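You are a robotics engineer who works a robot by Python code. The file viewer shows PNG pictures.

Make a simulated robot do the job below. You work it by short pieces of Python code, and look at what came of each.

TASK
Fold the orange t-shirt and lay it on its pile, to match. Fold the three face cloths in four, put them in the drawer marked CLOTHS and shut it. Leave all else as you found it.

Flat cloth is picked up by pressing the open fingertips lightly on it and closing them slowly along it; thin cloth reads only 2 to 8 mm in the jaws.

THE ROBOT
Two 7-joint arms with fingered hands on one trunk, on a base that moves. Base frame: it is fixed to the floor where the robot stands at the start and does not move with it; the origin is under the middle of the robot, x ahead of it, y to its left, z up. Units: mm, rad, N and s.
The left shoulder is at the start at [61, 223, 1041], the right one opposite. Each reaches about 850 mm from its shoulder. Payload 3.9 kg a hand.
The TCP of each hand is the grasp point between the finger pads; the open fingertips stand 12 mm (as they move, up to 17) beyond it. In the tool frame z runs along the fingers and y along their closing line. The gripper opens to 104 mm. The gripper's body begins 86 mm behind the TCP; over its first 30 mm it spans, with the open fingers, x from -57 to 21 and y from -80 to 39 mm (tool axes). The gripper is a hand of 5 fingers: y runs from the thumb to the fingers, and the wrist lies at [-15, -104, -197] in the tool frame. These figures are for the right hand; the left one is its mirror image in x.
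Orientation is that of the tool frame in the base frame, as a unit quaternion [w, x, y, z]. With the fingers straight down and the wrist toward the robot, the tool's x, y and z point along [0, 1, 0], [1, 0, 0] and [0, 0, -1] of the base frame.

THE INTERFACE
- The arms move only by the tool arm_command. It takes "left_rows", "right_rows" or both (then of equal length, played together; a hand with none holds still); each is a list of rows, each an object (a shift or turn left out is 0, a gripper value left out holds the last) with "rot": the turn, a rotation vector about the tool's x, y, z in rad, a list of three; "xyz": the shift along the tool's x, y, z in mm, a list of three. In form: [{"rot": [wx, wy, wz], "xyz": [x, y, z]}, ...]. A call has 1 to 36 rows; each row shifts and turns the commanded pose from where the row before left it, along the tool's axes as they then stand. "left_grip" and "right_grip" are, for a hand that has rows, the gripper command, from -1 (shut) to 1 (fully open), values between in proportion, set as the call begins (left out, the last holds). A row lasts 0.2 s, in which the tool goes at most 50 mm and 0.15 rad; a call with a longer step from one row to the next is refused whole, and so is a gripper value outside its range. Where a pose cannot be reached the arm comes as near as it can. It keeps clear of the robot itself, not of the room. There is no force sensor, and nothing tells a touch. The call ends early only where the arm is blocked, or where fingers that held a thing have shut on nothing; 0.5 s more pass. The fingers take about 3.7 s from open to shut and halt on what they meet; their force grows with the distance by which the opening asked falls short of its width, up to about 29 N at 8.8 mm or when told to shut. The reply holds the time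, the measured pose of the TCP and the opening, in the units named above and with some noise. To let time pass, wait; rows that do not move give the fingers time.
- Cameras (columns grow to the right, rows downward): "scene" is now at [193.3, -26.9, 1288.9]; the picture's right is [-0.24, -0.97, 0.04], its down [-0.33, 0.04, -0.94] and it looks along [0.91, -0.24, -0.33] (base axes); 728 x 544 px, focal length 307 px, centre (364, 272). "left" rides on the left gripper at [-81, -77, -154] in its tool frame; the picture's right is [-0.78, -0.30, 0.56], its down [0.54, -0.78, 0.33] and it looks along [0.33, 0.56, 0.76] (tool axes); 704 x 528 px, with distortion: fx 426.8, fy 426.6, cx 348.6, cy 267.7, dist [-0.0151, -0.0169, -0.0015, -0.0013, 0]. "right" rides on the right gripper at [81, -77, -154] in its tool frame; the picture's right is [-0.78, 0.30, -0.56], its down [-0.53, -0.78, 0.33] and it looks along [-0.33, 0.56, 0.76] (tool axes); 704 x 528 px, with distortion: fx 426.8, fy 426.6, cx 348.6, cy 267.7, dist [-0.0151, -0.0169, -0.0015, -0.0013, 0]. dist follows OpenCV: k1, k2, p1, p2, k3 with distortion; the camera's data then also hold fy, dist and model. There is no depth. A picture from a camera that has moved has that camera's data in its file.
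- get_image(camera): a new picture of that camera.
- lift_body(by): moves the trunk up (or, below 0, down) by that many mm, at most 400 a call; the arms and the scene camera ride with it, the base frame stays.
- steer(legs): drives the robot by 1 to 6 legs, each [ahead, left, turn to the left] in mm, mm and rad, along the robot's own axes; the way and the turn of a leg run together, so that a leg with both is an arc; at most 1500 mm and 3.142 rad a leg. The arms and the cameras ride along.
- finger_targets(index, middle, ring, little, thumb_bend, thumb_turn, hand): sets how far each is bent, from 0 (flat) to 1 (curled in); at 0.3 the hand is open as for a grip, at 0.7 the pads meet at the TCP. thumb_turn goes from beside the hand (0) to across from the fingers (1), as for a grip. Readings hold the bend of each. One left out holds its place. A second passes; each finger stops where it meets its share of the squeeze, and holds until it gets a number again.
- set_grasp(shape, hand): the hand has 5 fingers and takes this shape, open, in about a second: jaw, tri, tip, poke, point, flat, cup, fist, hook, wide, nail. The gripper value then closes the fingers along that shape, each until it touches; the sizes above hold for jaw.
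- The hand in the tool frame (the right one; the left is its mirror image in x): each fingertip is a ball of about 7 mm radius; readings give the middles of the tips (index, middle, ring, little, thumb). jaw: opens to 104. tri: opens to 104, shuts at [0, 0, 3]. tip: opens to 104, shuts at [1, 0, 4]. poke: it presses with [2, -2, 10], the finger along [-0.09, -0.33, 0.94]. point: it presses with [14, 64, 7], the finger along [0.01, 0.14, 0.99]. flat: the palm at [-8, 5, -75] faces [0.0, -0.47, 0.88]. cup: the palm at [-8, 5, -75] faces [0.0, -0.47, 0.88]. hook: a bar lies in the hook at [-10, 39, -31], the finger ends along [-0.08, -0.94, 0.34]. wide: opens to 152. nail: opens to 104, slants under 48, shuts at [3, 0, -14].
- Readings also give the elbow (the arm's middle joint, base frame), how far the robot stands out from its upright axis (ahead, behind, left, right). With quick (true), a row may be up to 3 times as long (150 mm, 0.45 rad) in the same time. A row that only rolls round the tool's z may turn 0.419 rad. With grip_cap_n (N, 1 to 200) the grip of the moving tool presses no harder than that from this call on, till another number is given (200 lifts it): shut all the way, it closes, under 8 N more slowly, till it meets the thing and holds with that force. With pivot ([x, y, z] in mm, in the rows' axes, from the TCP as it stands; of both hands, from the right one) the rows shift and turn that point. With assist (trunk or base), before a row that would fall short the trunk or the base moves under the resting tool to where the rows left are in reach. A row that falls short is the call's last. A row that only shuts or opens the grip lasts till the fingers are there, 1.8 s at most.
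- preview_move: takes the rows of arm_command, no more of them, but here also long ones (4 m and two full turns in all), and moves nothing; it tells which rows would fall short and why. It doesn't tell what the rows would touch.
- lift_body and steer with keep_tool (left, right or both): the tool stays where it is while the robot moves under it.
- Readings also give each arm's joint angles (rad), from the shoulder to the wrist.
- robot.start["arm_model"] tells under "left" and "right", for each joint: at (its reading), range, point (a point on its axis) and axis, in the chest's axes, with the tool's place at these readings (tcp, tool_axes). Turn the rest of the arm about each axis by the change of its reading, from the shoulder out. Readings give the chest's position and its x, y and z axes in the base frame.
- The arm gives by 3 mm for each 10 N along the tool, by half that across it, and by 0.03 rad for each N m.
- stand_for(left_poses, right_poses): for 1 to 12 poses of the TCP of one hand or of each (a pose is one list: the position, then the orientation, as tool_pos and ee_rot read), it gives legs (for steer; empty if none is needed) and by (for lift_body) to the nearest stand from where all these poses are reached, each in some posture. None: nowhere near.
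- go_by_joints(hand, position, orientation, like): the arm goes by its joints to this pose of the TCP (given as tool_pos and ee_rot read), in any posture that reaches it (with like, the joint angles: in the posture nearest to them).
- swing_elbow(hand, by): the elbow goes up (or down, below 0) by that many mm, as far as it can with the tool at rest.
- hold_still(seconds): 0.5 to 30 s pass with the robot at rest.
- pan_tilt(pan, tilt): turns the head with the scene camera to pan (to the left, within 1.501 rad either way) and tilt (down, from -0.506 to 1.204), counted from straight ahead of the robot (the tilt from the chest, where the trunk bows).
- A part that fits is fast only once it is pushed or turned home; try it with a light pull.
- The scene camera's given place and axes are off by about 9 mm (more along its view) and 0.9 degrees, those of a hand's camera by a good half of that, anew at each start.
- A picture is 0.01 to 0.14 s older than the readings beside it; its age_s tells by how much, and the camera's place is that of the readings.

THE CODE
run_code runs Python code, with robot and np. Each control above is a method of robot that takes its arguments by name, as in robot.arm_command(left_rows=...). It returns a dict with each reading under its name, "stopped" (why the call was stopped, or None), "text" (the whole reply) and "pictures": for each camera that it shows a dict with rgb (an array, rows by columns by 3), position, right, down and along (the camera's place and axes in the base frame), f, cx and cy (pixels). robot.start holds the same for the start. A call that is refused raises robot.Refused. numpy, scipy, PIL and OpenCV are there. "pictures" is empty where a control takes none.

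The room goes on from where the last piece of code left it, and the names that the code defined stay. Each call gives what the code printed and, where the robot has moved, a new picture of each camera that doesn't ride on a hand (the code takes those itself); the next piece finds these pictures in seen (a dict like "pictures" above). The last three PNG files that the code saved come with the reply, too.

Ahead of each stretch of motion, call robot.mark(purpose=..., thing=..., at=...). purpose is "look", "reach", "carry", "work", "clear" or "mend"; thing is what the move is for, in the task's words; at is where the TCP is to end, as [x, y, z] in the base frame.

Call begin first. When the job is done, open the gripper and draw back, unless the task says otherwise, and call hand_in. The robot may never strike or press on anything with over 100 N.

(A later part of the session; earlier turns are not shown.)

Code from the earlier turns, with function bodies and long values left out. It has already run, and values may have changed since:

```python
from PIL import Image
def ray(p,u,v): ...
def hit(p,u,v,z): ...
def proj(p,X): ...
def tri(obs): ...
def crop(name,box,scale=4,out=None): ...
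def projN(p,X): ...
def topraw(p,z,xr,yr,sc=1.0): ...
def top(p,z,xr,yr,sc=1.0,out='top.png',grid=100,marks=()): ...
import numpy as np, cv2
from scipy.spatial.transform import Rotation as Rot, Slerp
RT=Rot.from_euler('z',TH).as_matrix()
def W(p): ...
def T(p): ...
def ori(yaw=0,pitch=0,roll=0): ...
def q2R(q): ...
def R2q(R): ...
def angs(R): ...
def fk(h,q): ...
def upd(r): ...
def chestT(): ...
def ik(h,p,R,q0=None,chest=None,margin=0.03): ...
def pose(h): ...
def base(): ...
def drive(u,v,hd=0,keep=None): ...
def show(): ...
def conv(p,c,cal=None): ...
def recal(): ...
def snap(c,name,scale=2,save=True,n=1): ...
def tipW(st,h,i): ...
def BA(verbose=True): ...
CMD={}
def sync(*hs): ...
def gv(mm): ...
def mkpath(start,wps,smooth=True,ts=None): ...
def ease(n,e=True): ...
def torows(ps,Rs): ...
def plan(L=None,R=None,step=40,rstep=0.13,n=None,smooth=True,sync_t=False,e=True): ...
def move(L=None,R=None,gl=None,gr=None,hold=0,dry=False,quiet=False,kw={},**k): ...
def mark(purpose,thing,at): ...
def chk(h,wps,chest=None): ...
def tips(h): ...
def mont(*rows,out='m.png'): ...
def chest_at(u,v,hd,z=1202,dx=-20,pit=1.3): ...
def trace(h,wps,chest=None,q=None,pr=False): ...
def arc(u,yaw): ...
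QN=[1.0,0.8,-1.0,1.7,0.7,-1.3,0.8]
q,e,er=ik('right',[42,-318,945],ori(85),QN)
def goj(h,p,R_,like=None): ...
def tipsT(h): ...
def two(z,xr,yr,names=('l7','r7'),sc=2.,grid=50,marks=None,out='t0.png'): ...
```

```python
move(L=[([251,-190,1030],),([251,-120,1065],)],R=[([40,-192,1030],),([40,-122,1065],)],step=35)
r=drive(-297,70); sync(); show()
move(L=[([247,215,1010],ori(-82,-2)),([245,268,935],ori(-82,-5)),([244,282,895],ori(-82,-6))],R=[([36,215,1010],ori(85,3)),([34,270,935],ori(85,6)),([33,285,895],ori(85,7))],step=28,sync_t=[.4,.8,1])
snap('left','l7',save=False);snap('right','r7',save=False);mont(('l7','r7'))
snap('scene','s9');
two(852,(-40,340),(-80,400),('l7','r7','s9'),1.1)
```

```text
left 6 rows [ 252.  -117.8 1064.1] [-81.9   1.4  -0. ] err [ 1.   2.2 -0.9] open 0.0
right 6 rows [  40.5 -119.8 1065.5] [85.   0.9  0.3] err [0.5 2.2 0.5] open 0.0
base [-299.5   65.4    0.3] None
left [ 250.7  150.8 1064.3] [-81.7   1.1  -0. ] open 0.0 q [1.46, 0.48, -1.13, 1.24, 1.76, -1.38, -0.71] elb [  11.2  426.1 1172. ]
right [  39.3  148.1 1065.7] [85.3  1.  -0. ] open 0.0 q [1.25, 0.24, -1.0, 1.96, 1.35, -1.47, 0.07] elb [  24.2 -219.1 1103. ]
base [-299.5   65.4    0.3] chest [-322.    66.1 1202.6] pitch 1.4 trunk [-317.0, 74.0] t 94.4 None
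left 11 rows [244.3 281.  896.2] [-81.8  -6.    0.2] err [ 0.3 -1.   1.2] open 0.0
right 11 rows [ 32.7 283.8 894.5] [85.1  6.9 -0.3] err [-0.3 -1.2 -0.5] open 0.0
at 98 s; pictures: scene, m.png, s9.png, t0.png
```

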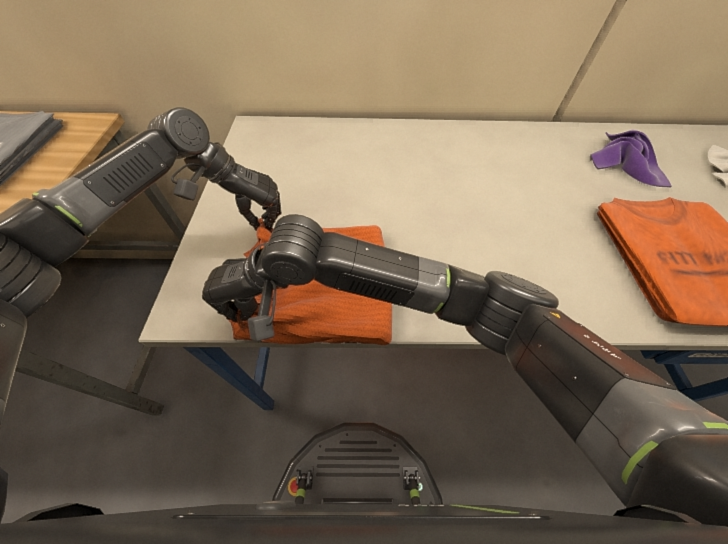

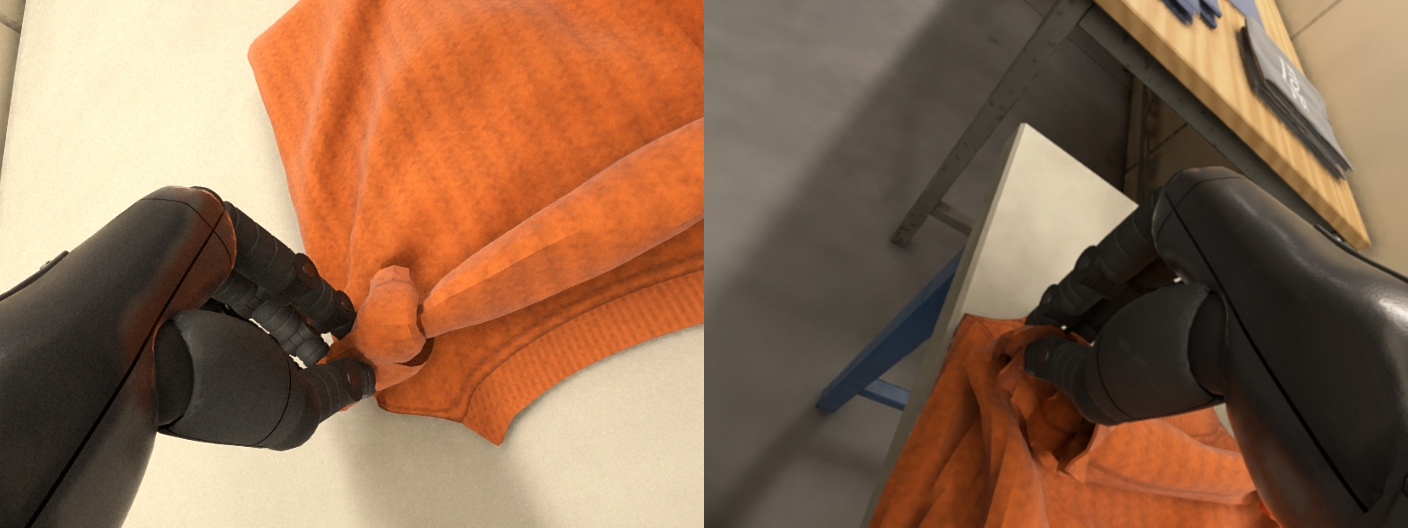

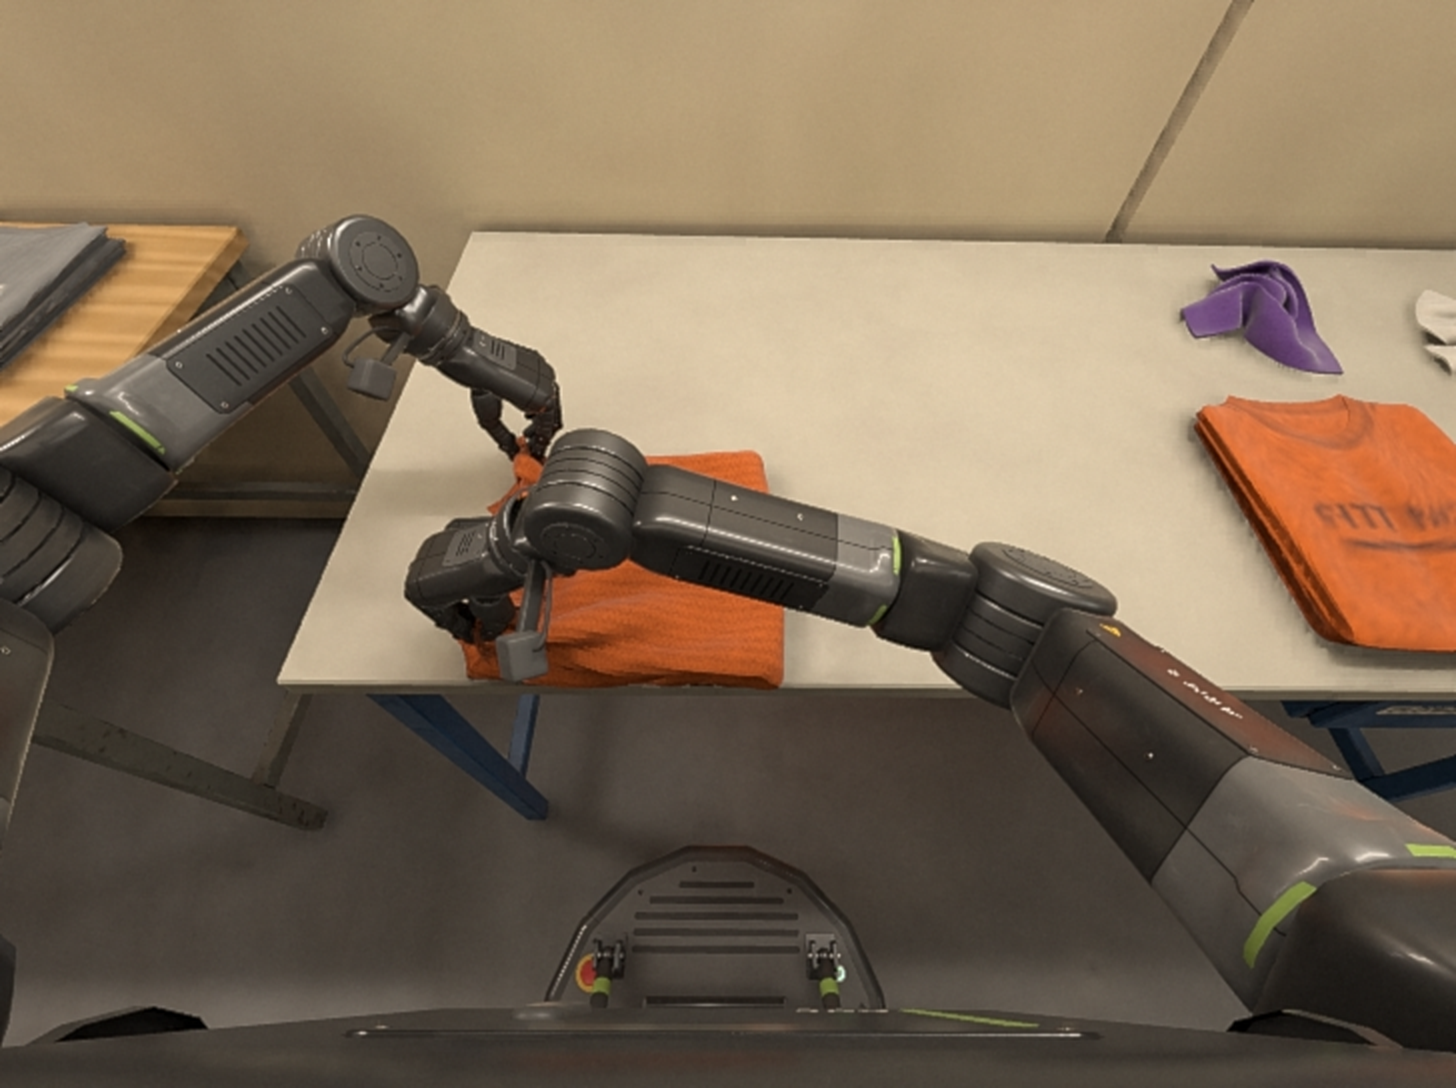

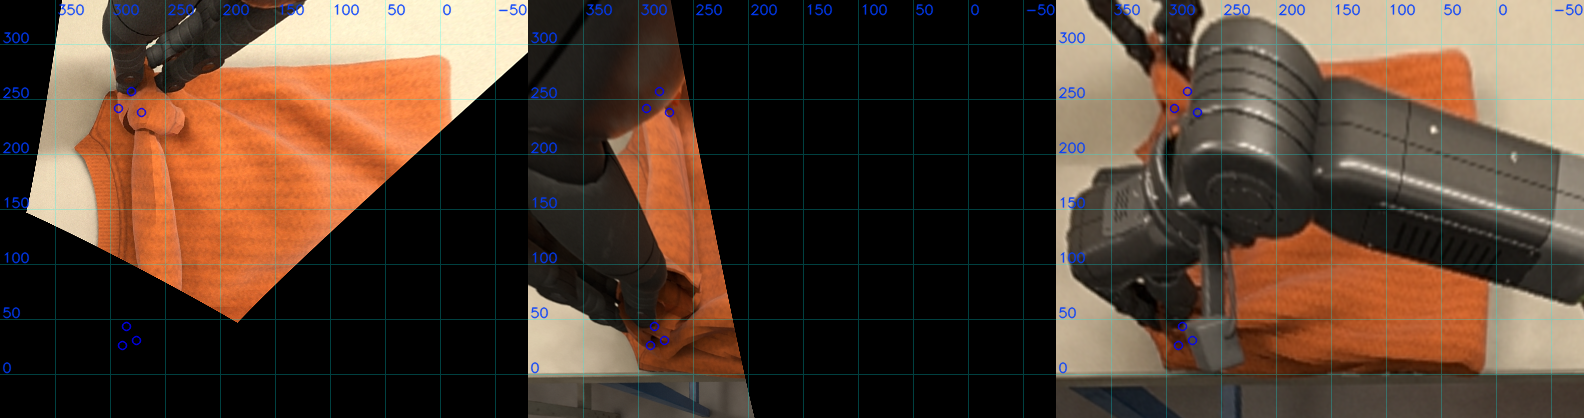

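```python
move(L=[([244,286,876],ori(-82,-6))],R=[([33,288,876],ori(85,7))],step=10)
mark('clear','orange t-shirt: let go of the hem',[200,290,940])
move(L=[([244,293,876],)],R=[([33,295,876],)],gl=32,gr=32,n=5)
move(L=[([244,304,890],),([235,300,945],ori(-75,0))],R=[([33,306,890],),([36,290,945],ori(80,3))],step=25)
move(L=[([165,262,945],ori(-55,0))],R=[([70,150,950],ori(35,0)),([135,70,945],ori(-20,0))],gl=95,gr=95,step=45)
show()
snap('left','l7',save=False);snap('right','r7',save=False);mont(('l7','r7'))
snap('scene','s9');
two(852,(-40,340),(-80,400),('l7','r7','s9'),1.1)
```

```text
left 2 rows [244.2 284.8 877.3] [-81.9  -6.    0.2] err [ 0.2 -1.2  1.3] open 0.0
right 2 rows [ 32.4 286.1 876.2] [85.2  6.9 -0.3] err [-0.6 -1.9  0.2] open 0.0
left 5 rows [243.8 291.5 876.1] [-81.8  -6.    0.1] err [-0.2 -1.5  0.1] open 25.3
right 5 rows [ 33.1 293.5 876.1] [85.1  6.9 -0.3] err [ 0.1 -1.5  0.1] open 33.8
left 5 rows [234.4 298.5 945.3] [-75.   -0.2  -0.1] err [-0.6 -1.5  0.3] open 31.5
right 5 rows [ 35.5 288.4 944.7] [79.8  3.2  0. ] err [-0.5 -1.6 -0.3] open 33.6
left 16 rows [164.4 260.4 945.3] [-55.1  -0.1  -0.1] err [-0.6 -1.6  0.3] open 95.5
right 16 rows [134.8  68.  944.9] [-20.   -0.2  -0. ] err [-0.2 -2.  -0.1] open 94.6
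left [164.4 260.4 945.3] [-55.1  -0.1  -0.1] open 95.5 q [1.13, 1.0, -1.16, 1.85, 1.46, -1.02, -0.2] elb [-110.2  554.4 1124. ]
right [134.8  68.  944.9] [-20.   -0.2  -0. ] open 94.6 q [1.27, 0.23, -1.43, 1.89, 0.65, -1.93, 1.8] elb [  24.4 -213.  1103. ]
base [-299.5   65.3    0.3] chest [-322.9   66.8 1203.1] pitch 1.3 trunk [-317.0, 74.0] t 106.2 None
at 106 s; pictures: scene, m.png, s9.png, t0.png
```

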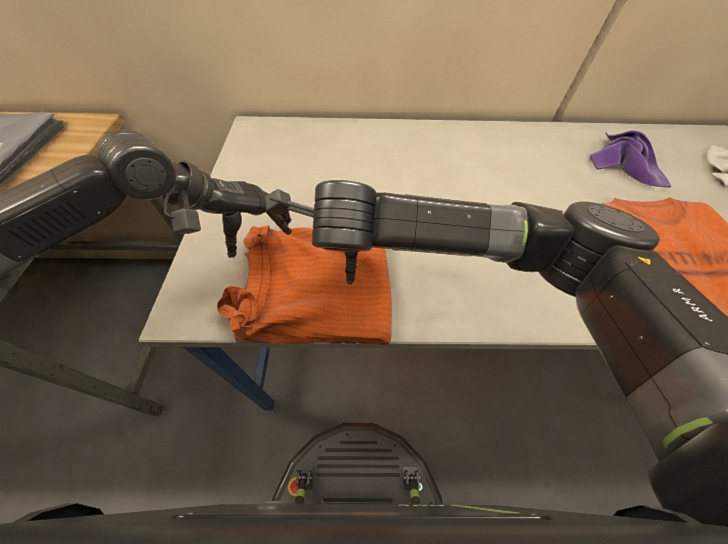

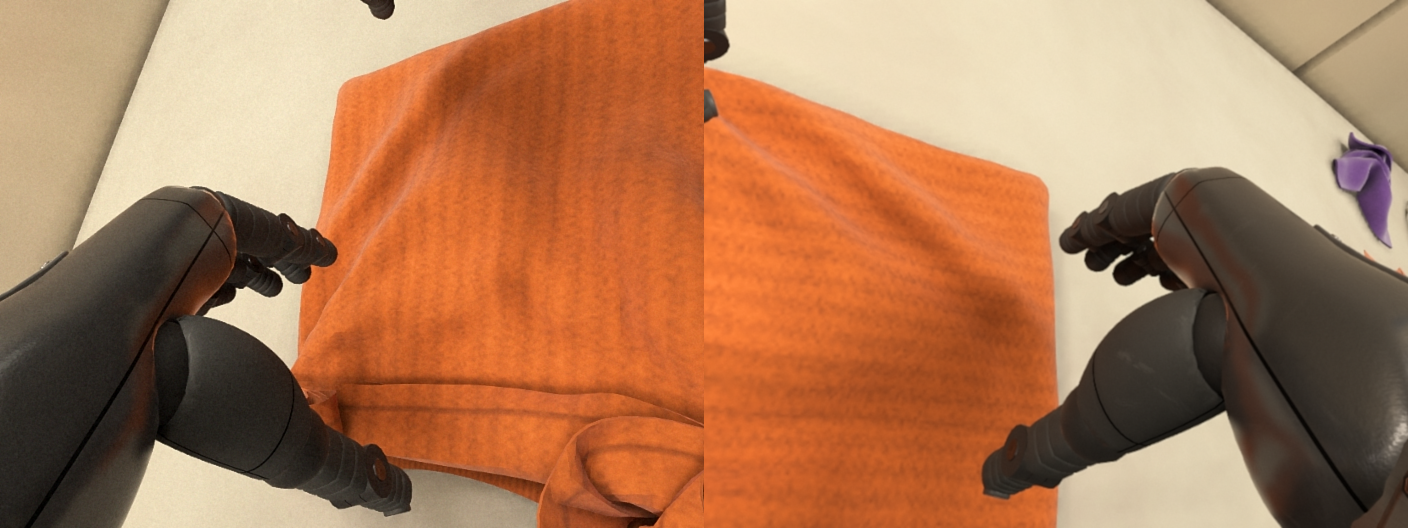

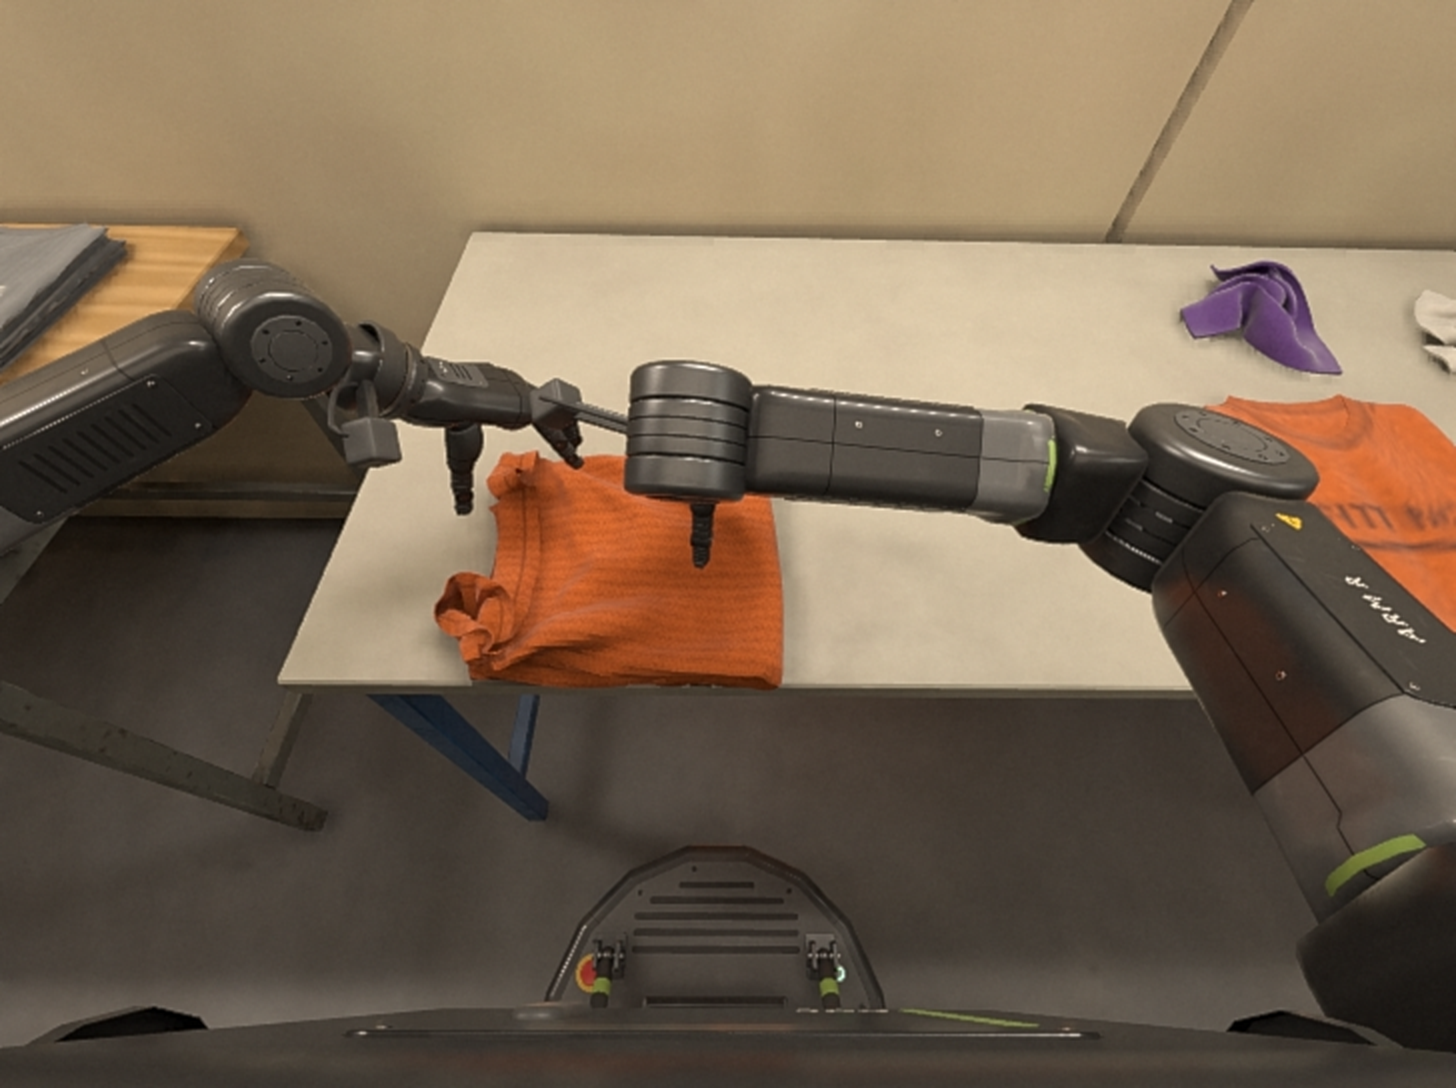

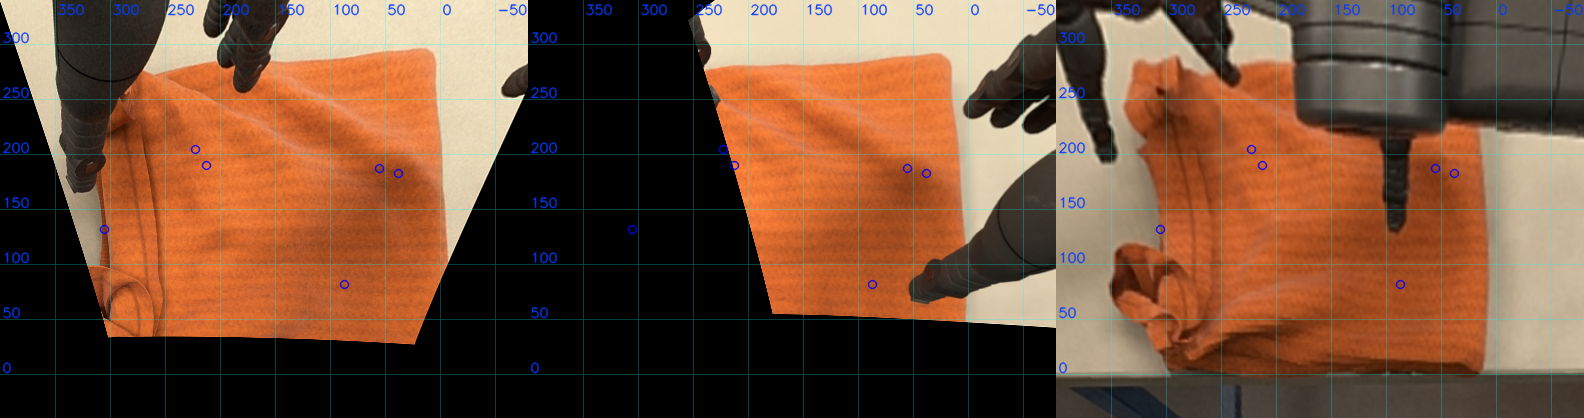

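```python
snap('scene','s9',save=False,n=4); snap('left','l7',save=False,n=3)
crop('s9',(195,205,405,355),6,'c1.png'); crop('l7',(280,300,704,528),3,'c2.png')
```

```text
at 106 s; pictures: c1.png, c2.png
```

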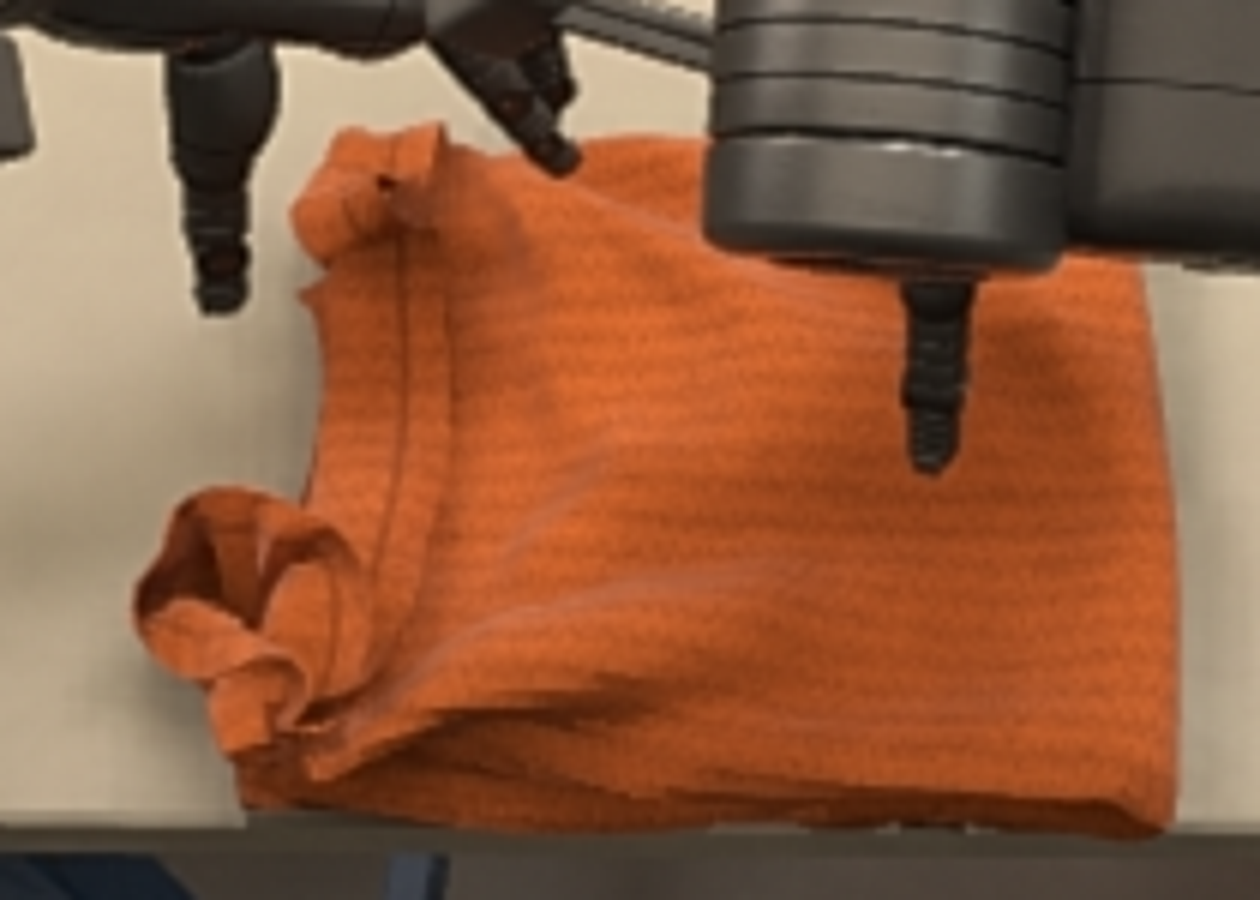

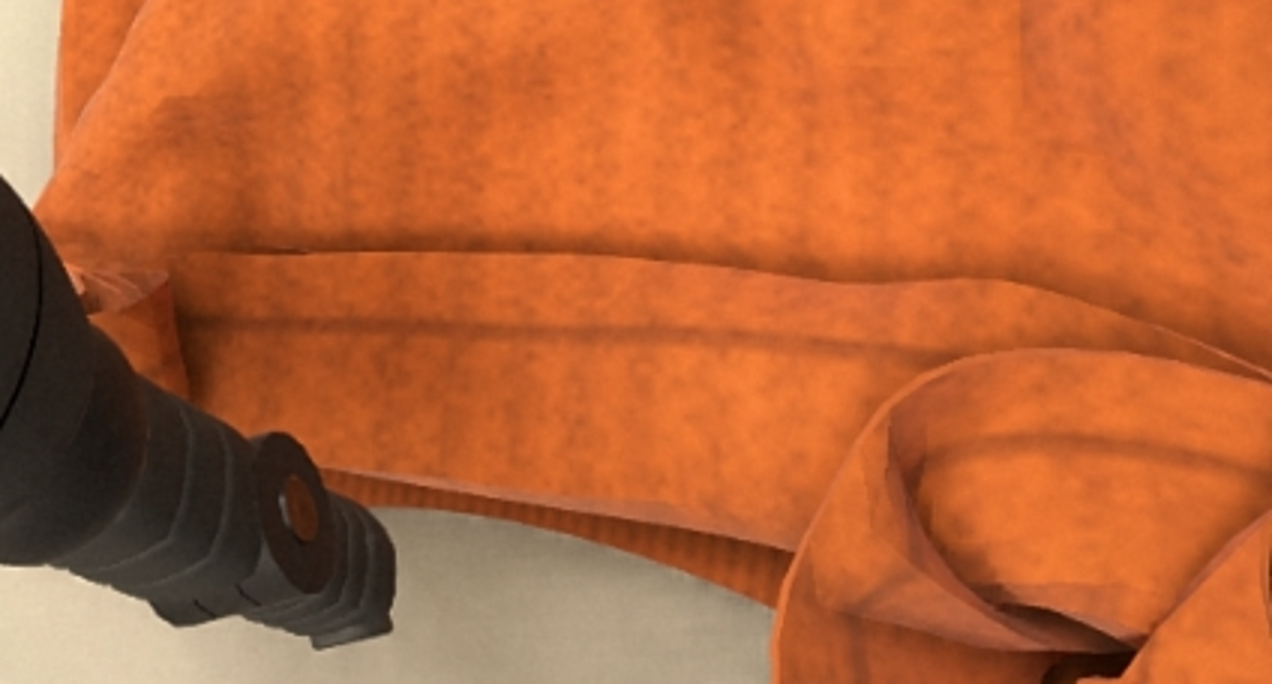

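```python
mark('mend','orange t-shirt: smooth the turned-back hem out',[210,298,860])
sync()
move(L=[([235,255,935],ori(-80,-4)),([222,252,900],ori(-85,-5))],R=[([75,160,945],ori(45,2)),([62,248,935],ori(85,6)),([62,250,900],ori(85,6))],gl=14,gr=14,step=30,n=15)
snap('left','l7',save=False);snap('right','r7',save=False);mont(('l7','r7'))
two(862,(-40,340),(150,400),('l7','r7'),2.5)
```

```text
left 17 rows [222.2 252.4 899.9] [-85.   -4.9   0.1] err [ 0.2  0.4 -0.1] open 13.3
right 17 rows [ 62.6 251.  899.5] [85.   6.  -0.2] err [ 0.6  1.  -0.5] open 12.6
at 110 s; pictures: scene, m.png, t0.png
```

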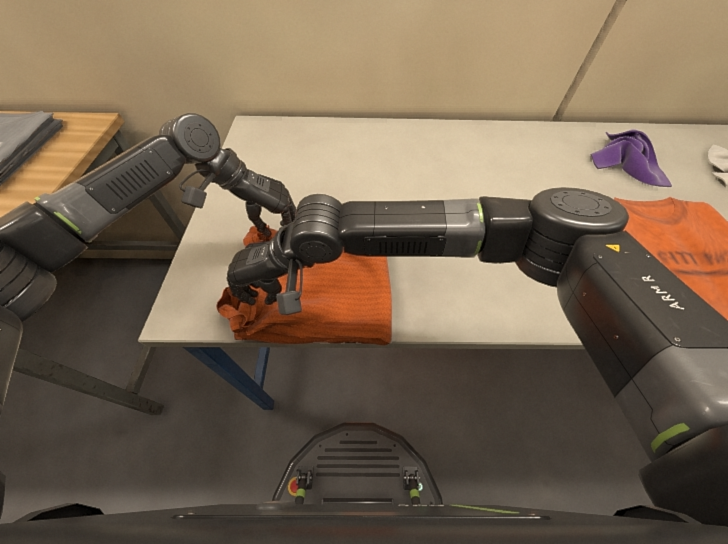

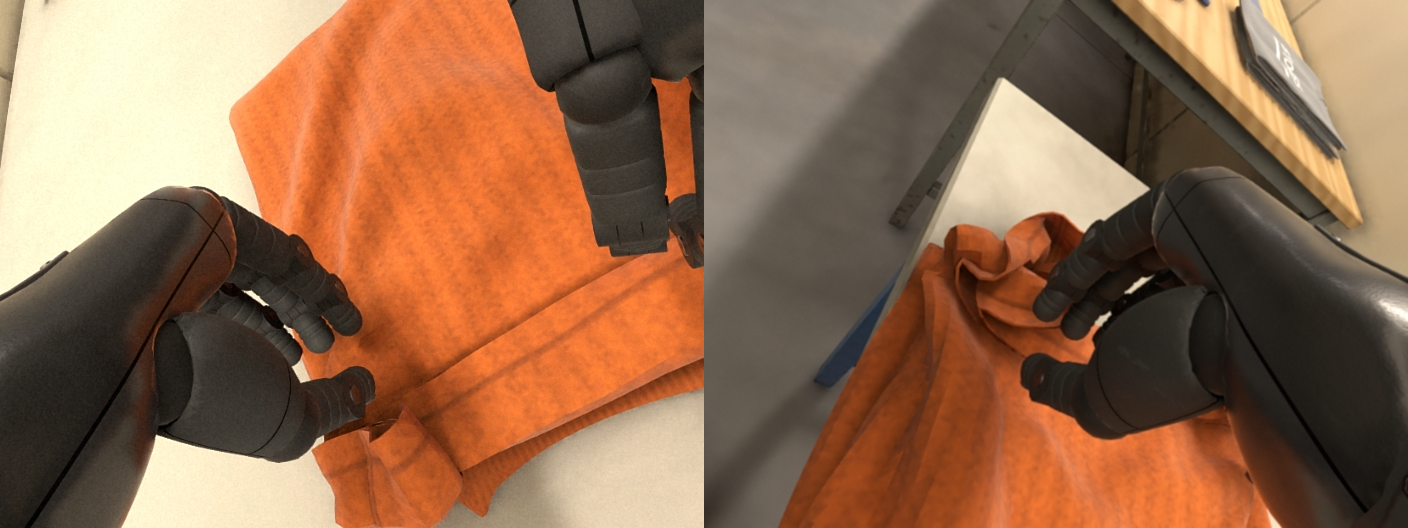

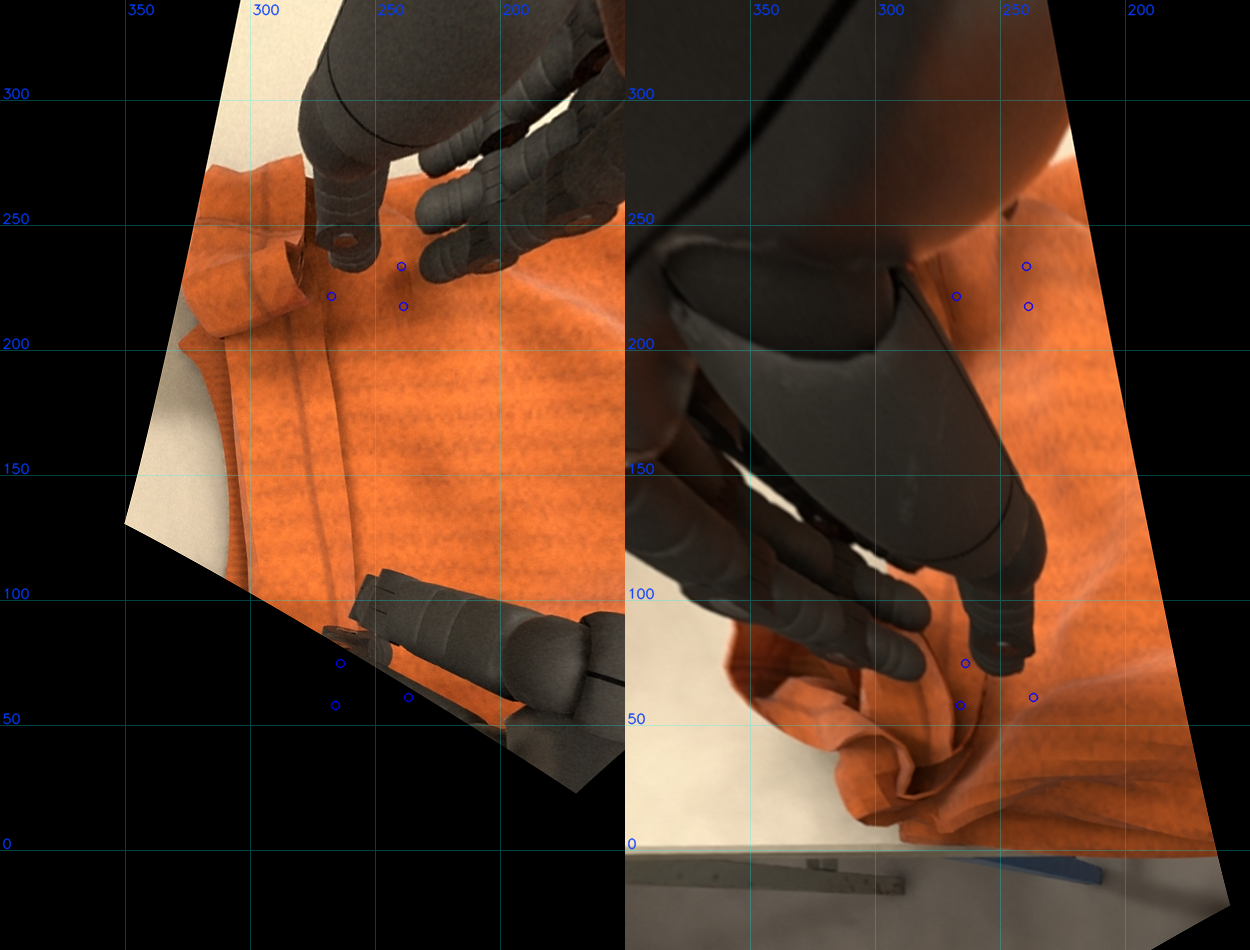

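```python
move(L=[([220,263,880],),([220,263,858],)],R=[([60,251,880],),([60,251,858],)],step=14)
snap('left','l7',save=False);snap('right','r7',save=False)
move(L=[([220,306,857],ori(-85,2))],R=[([60,294,857],ori(85,0))],gl=104,gr=104,n=16,e=False)
snap('left','l8',save=False);snap('right','r8',save=False);mont(('l7','r7'),('l8','r8'))
snap('scene','s9',save=False,n=2);crop('s9',(175,205,405,355),6,'c1.png')
```

```text
left 5 rows [220.6 262.3 862.4] [-84.9  -4.8   0.4] err [ 0.6 -0.7  4.4] open 13.5
right 5 rows [ 59.9 252.2 862.4] [85.   6.3 -0.3] err [-0.1  1.2  4.4] open 13.0
left 16 rows [220.2 306.5 858.6] [-85.    2.5   0.3] err [0.2 0.5 1.6] open 100.6
right 16 rows [ 60.9 294.9 857.8] [85.  -0.1 -0.4] err [0.9 0.9 0.8] open 93.0
at 117 s; pictures: scene, m.png, c1.png
```

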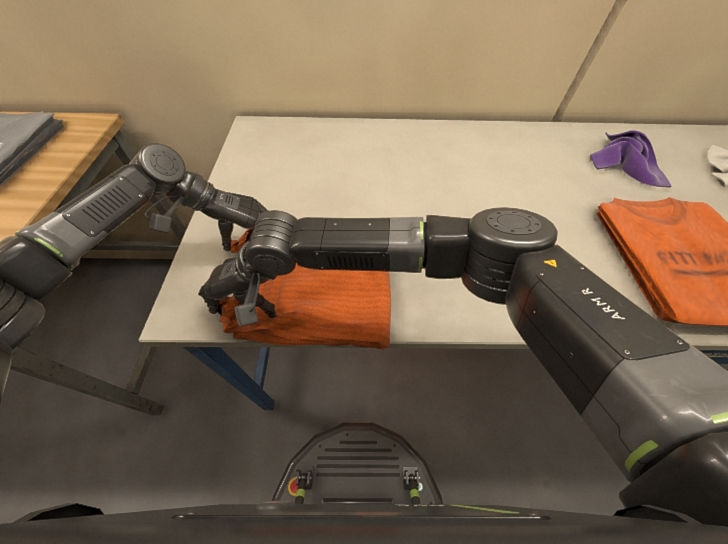

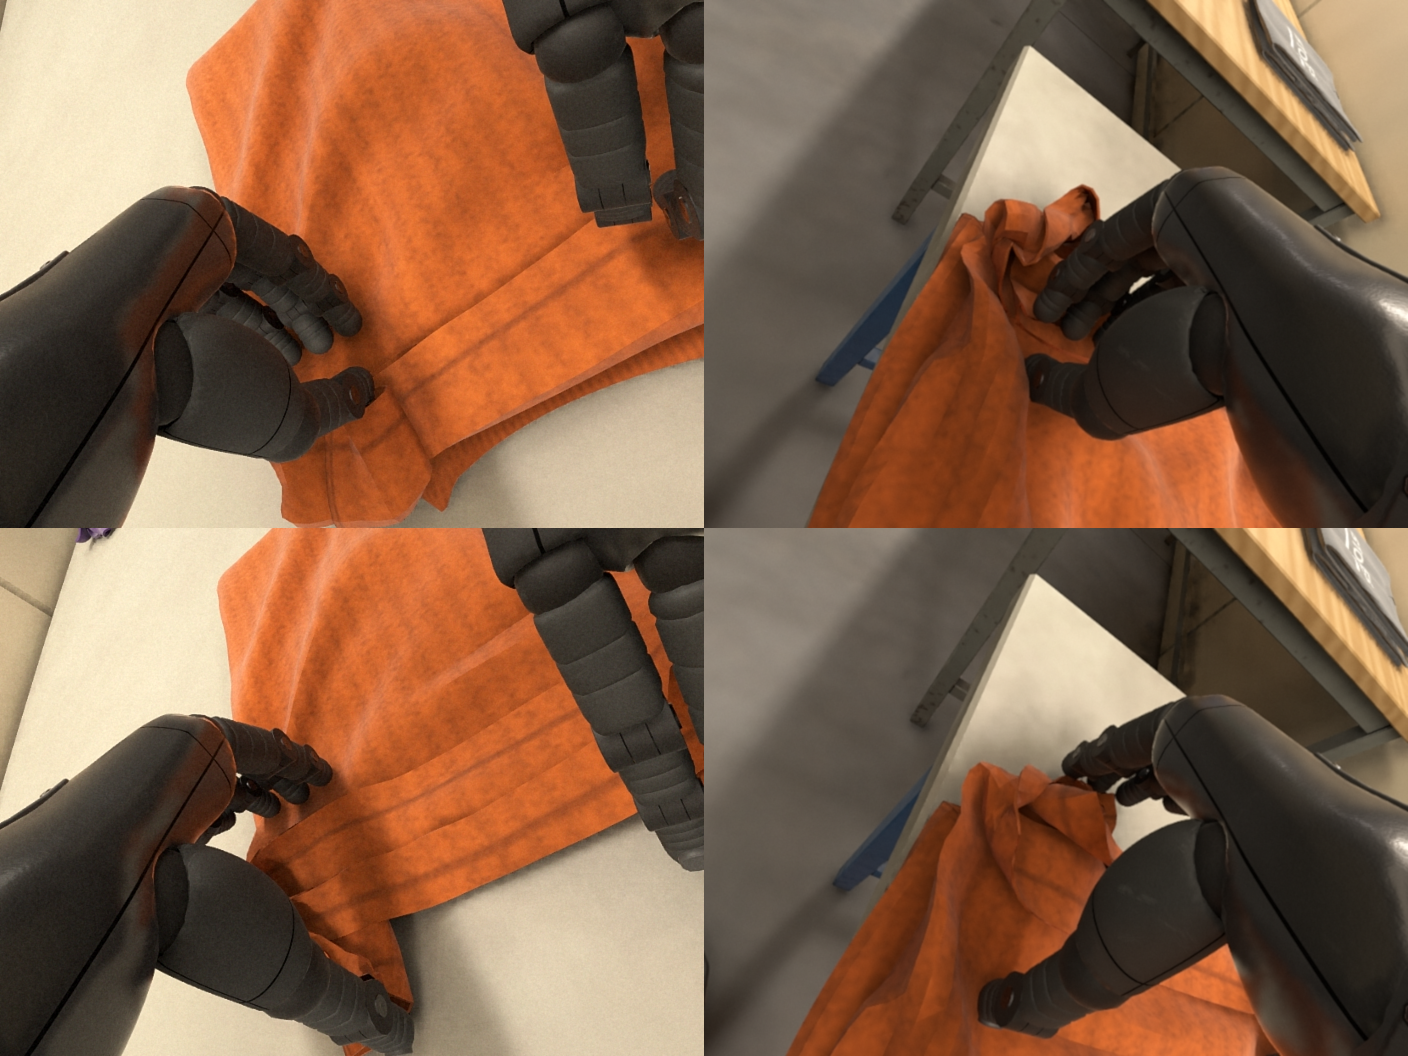

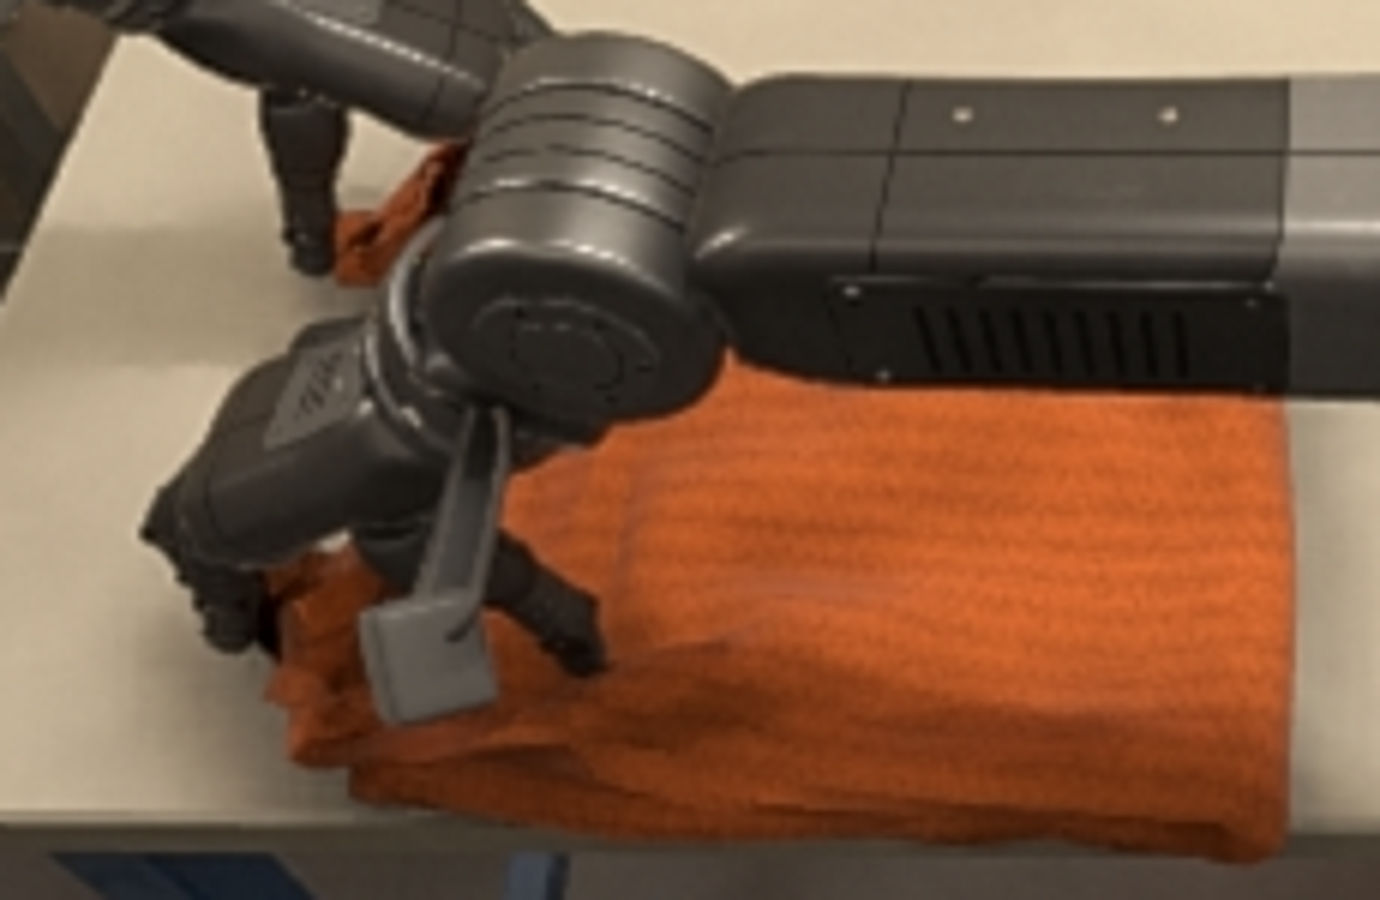

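```python
def rotpath(c0,c1,off,yaw0,z,bulge=45,n=7,pit=1):
    out=[]
    for t in np.linspace(0,1,n):
        a=90*t; c=np.array(c0)*(1-t)+np.array(c1)*t+np.array([bulge*np.sin(np.pi*t),0])
        p=c+Rot.from_euler('z',a,degrees=True).as_matrix()[:2,:2]@np.array(off)
        out.append(([p[0],p[1],z],ori(yaw0+a,pit)))
    return out
for b in[(-300,65,0),(-380,40,0),(-380,0,10)]:
  for vc in(160,80,0):
    print(b,vc,'L',[(y,)+tuple(map(float,trace('left',rotpath((140,170),(140,vc),(0,85),y,860),chest_at(*b)))) for y in(-70,-50,-30)],'R',[(y,)+tuple(map(float,trace('right',rotpath((140,170),(140,vc),(0,-100),y,860),chest_at(*b)))) for y in(-20,0,20)])
```

```text
(-300, 65, 0) 160 L [(-70, 0.0, 0.03), (-50, 0.0, 0.03), (-30, 0.0, 0.03)] R [(-20, 0.0, 0.17), (0, 0.0, 0.4), (20, 0.3, 0.09)]
(-300, 65, 0) 80 L [(-70, 0.0, 0.03), (-50, 0.0, 0.03), (-30, 18.1, 0.03)] R [(-20, 0.0, 0.17), (0, 0.0, 0.41), (20, 0.0, 0.46)]
(-300, 65, 0) 0 L [(-70, 0.0, 0.03), (-50, 7.1, 0.03), (-30, 47.9, 0.03)] R [(-20, 0.0, 0.17), (0, 0.0, 0.41), (20, 0.0, 0.58)]
(-380, 40, 0) 160 L [(-70, 0.0, 0.21), (-50, 0.0, 0.03), (-30, 0.0, 0.03)] R [(-20, 9.5, 0.08), (0, 37.3, 0.09), (20, 66.5, 0.09)]
(-380, 40, 0) 80 L [(-70, 0.0, 0.12), (-50, 0.0, 0.03), (-30, 0.1, 0.03)] R [(-20, 0.0, 0.38), (0, 17.7, 0.09), (20, 47.2, 0.09)]
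(-380, 40, 0) 0 L [(-70, 0.0, 0.1), (-50, 0.0, 0.03), (-30, 27.3, 0.03)] R [(-20, 0.0, 0.4), (0, 6.1, 0.09), (20, 35.1, 0.09)]
(-380, 0, 10) 160 L [(-70, 0.0, 0.33), (-50, 0.0, 0.09), (-30, 0.0, 0.03)] R [(-20, 0.0, 0.31), (0, 19.3, 0.09), (20, 48.7, 0.09)]
(-380, 0, 10) 80 L [(-70, 0.0, 0.23), (-50, 0.0, 0.03), (-30, 0.0, 0.03)] R [(-20, 0.0, 0.31), (0, 0.0, 0.35), (20, 25.5, 0.09)]
(-380, 0, 10) 0 L [(-70, 0.0, 0.19), (-50, 0.0, 0.03), (-30, 18.2, 0.03)] R [(-20, 0.0, 0.31), (0, 0.0, 0.52), (20, 9.7, 0.09)]
at 117 s; pictures: none, as the robot has not moved
```

```python
mark('reach','folded orange t-shirt',[140,225,860])
C0=np.array([140,168]);C1=np.array([103,150])
def rotf(off,yaw0,z,t0,t1,pit=1,bulge=58):
    def f(ss):
        ps=[];Rs=[]
        for s_ in ss:
            t=t0+(t1-t0)*s_; a=90*t; c=C0*(1-t)+C1*t+np.array([bulge*np.sin(np.pi*t),0])
            p=c+Rot.from_euler('z',a,degrees=True).as_matrix()[:2,:2]@np.array(off)
            ps.append([p[0],p[1],z]);Rs.append(ori(yaw0+a,pit))
        return np.array(ps),np.array(Rs)
    return f
oL=(0,62);oR=(0,-108)
move(L=[([220,306,900],),([215,290,915],ori(-80,1)),([165,245,905],ori(-66,1)),([140,230,885],ori(-62,1))],R=[([60,294,900],),([70,170,915],ori(55,1)),([125,70,905],ori(10,1)),([140,60,885],ori(0,1))],gl=64,gr=104,step=42,sync_t=[.14,.48,.86,1])
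snap('scene','s9',save=False,n=2);crop('s9',(175,205,405,355),5,'c1.png')
move(L=[([140,230,857.5],)],R=[([140,60,857],)],step=12)
mark('work','folded orange t-shirt: turn it',[41,150,860])
move(L=rotf(oL,-62,857.5,0,.5),R=rotf(oR,0,857,0,.5),step=20,rstep=0.08)
snap('left','l8',save=False);snap('right','r8',save=False);mont(('l8','r8'))
snap('scene','s9',save=False,n=2);crop('s9',(165,155,435,375),5,'c2.png')
```

```text
left 18 rows [140.  230.  884.8] [-62.2   1.   -0.1] err [ 0.  -0.  -0.2] open 63.9
right 18 rows [141.2  61.  884.7] [-0.2  1.3 -0.1] err [ 1.2  1.  -0.3] open 103.0
left 3 rows [140.3 229.5 858.7] [-62.2   1.2   0. ] err [ 0.3 -0.5  1.2] open 63.9
right 3 rows [141.3  61.2 859.5] [-0.   1.7  0. ] err [1.3 1.2 2.5] open 103.0
left 12 rows [136.  202.5 859.1] [-16.6   1.3  -0.1] err [ 0.3 -0.3  1.6] open 65.2
right 12 rows [257.   82.7 858.9] [45.   1.5 -0.2] err [1.2 0.1 1.9] open 93.8
at 126 s; pictures: scene, c1.png, m.png, c2.png
```

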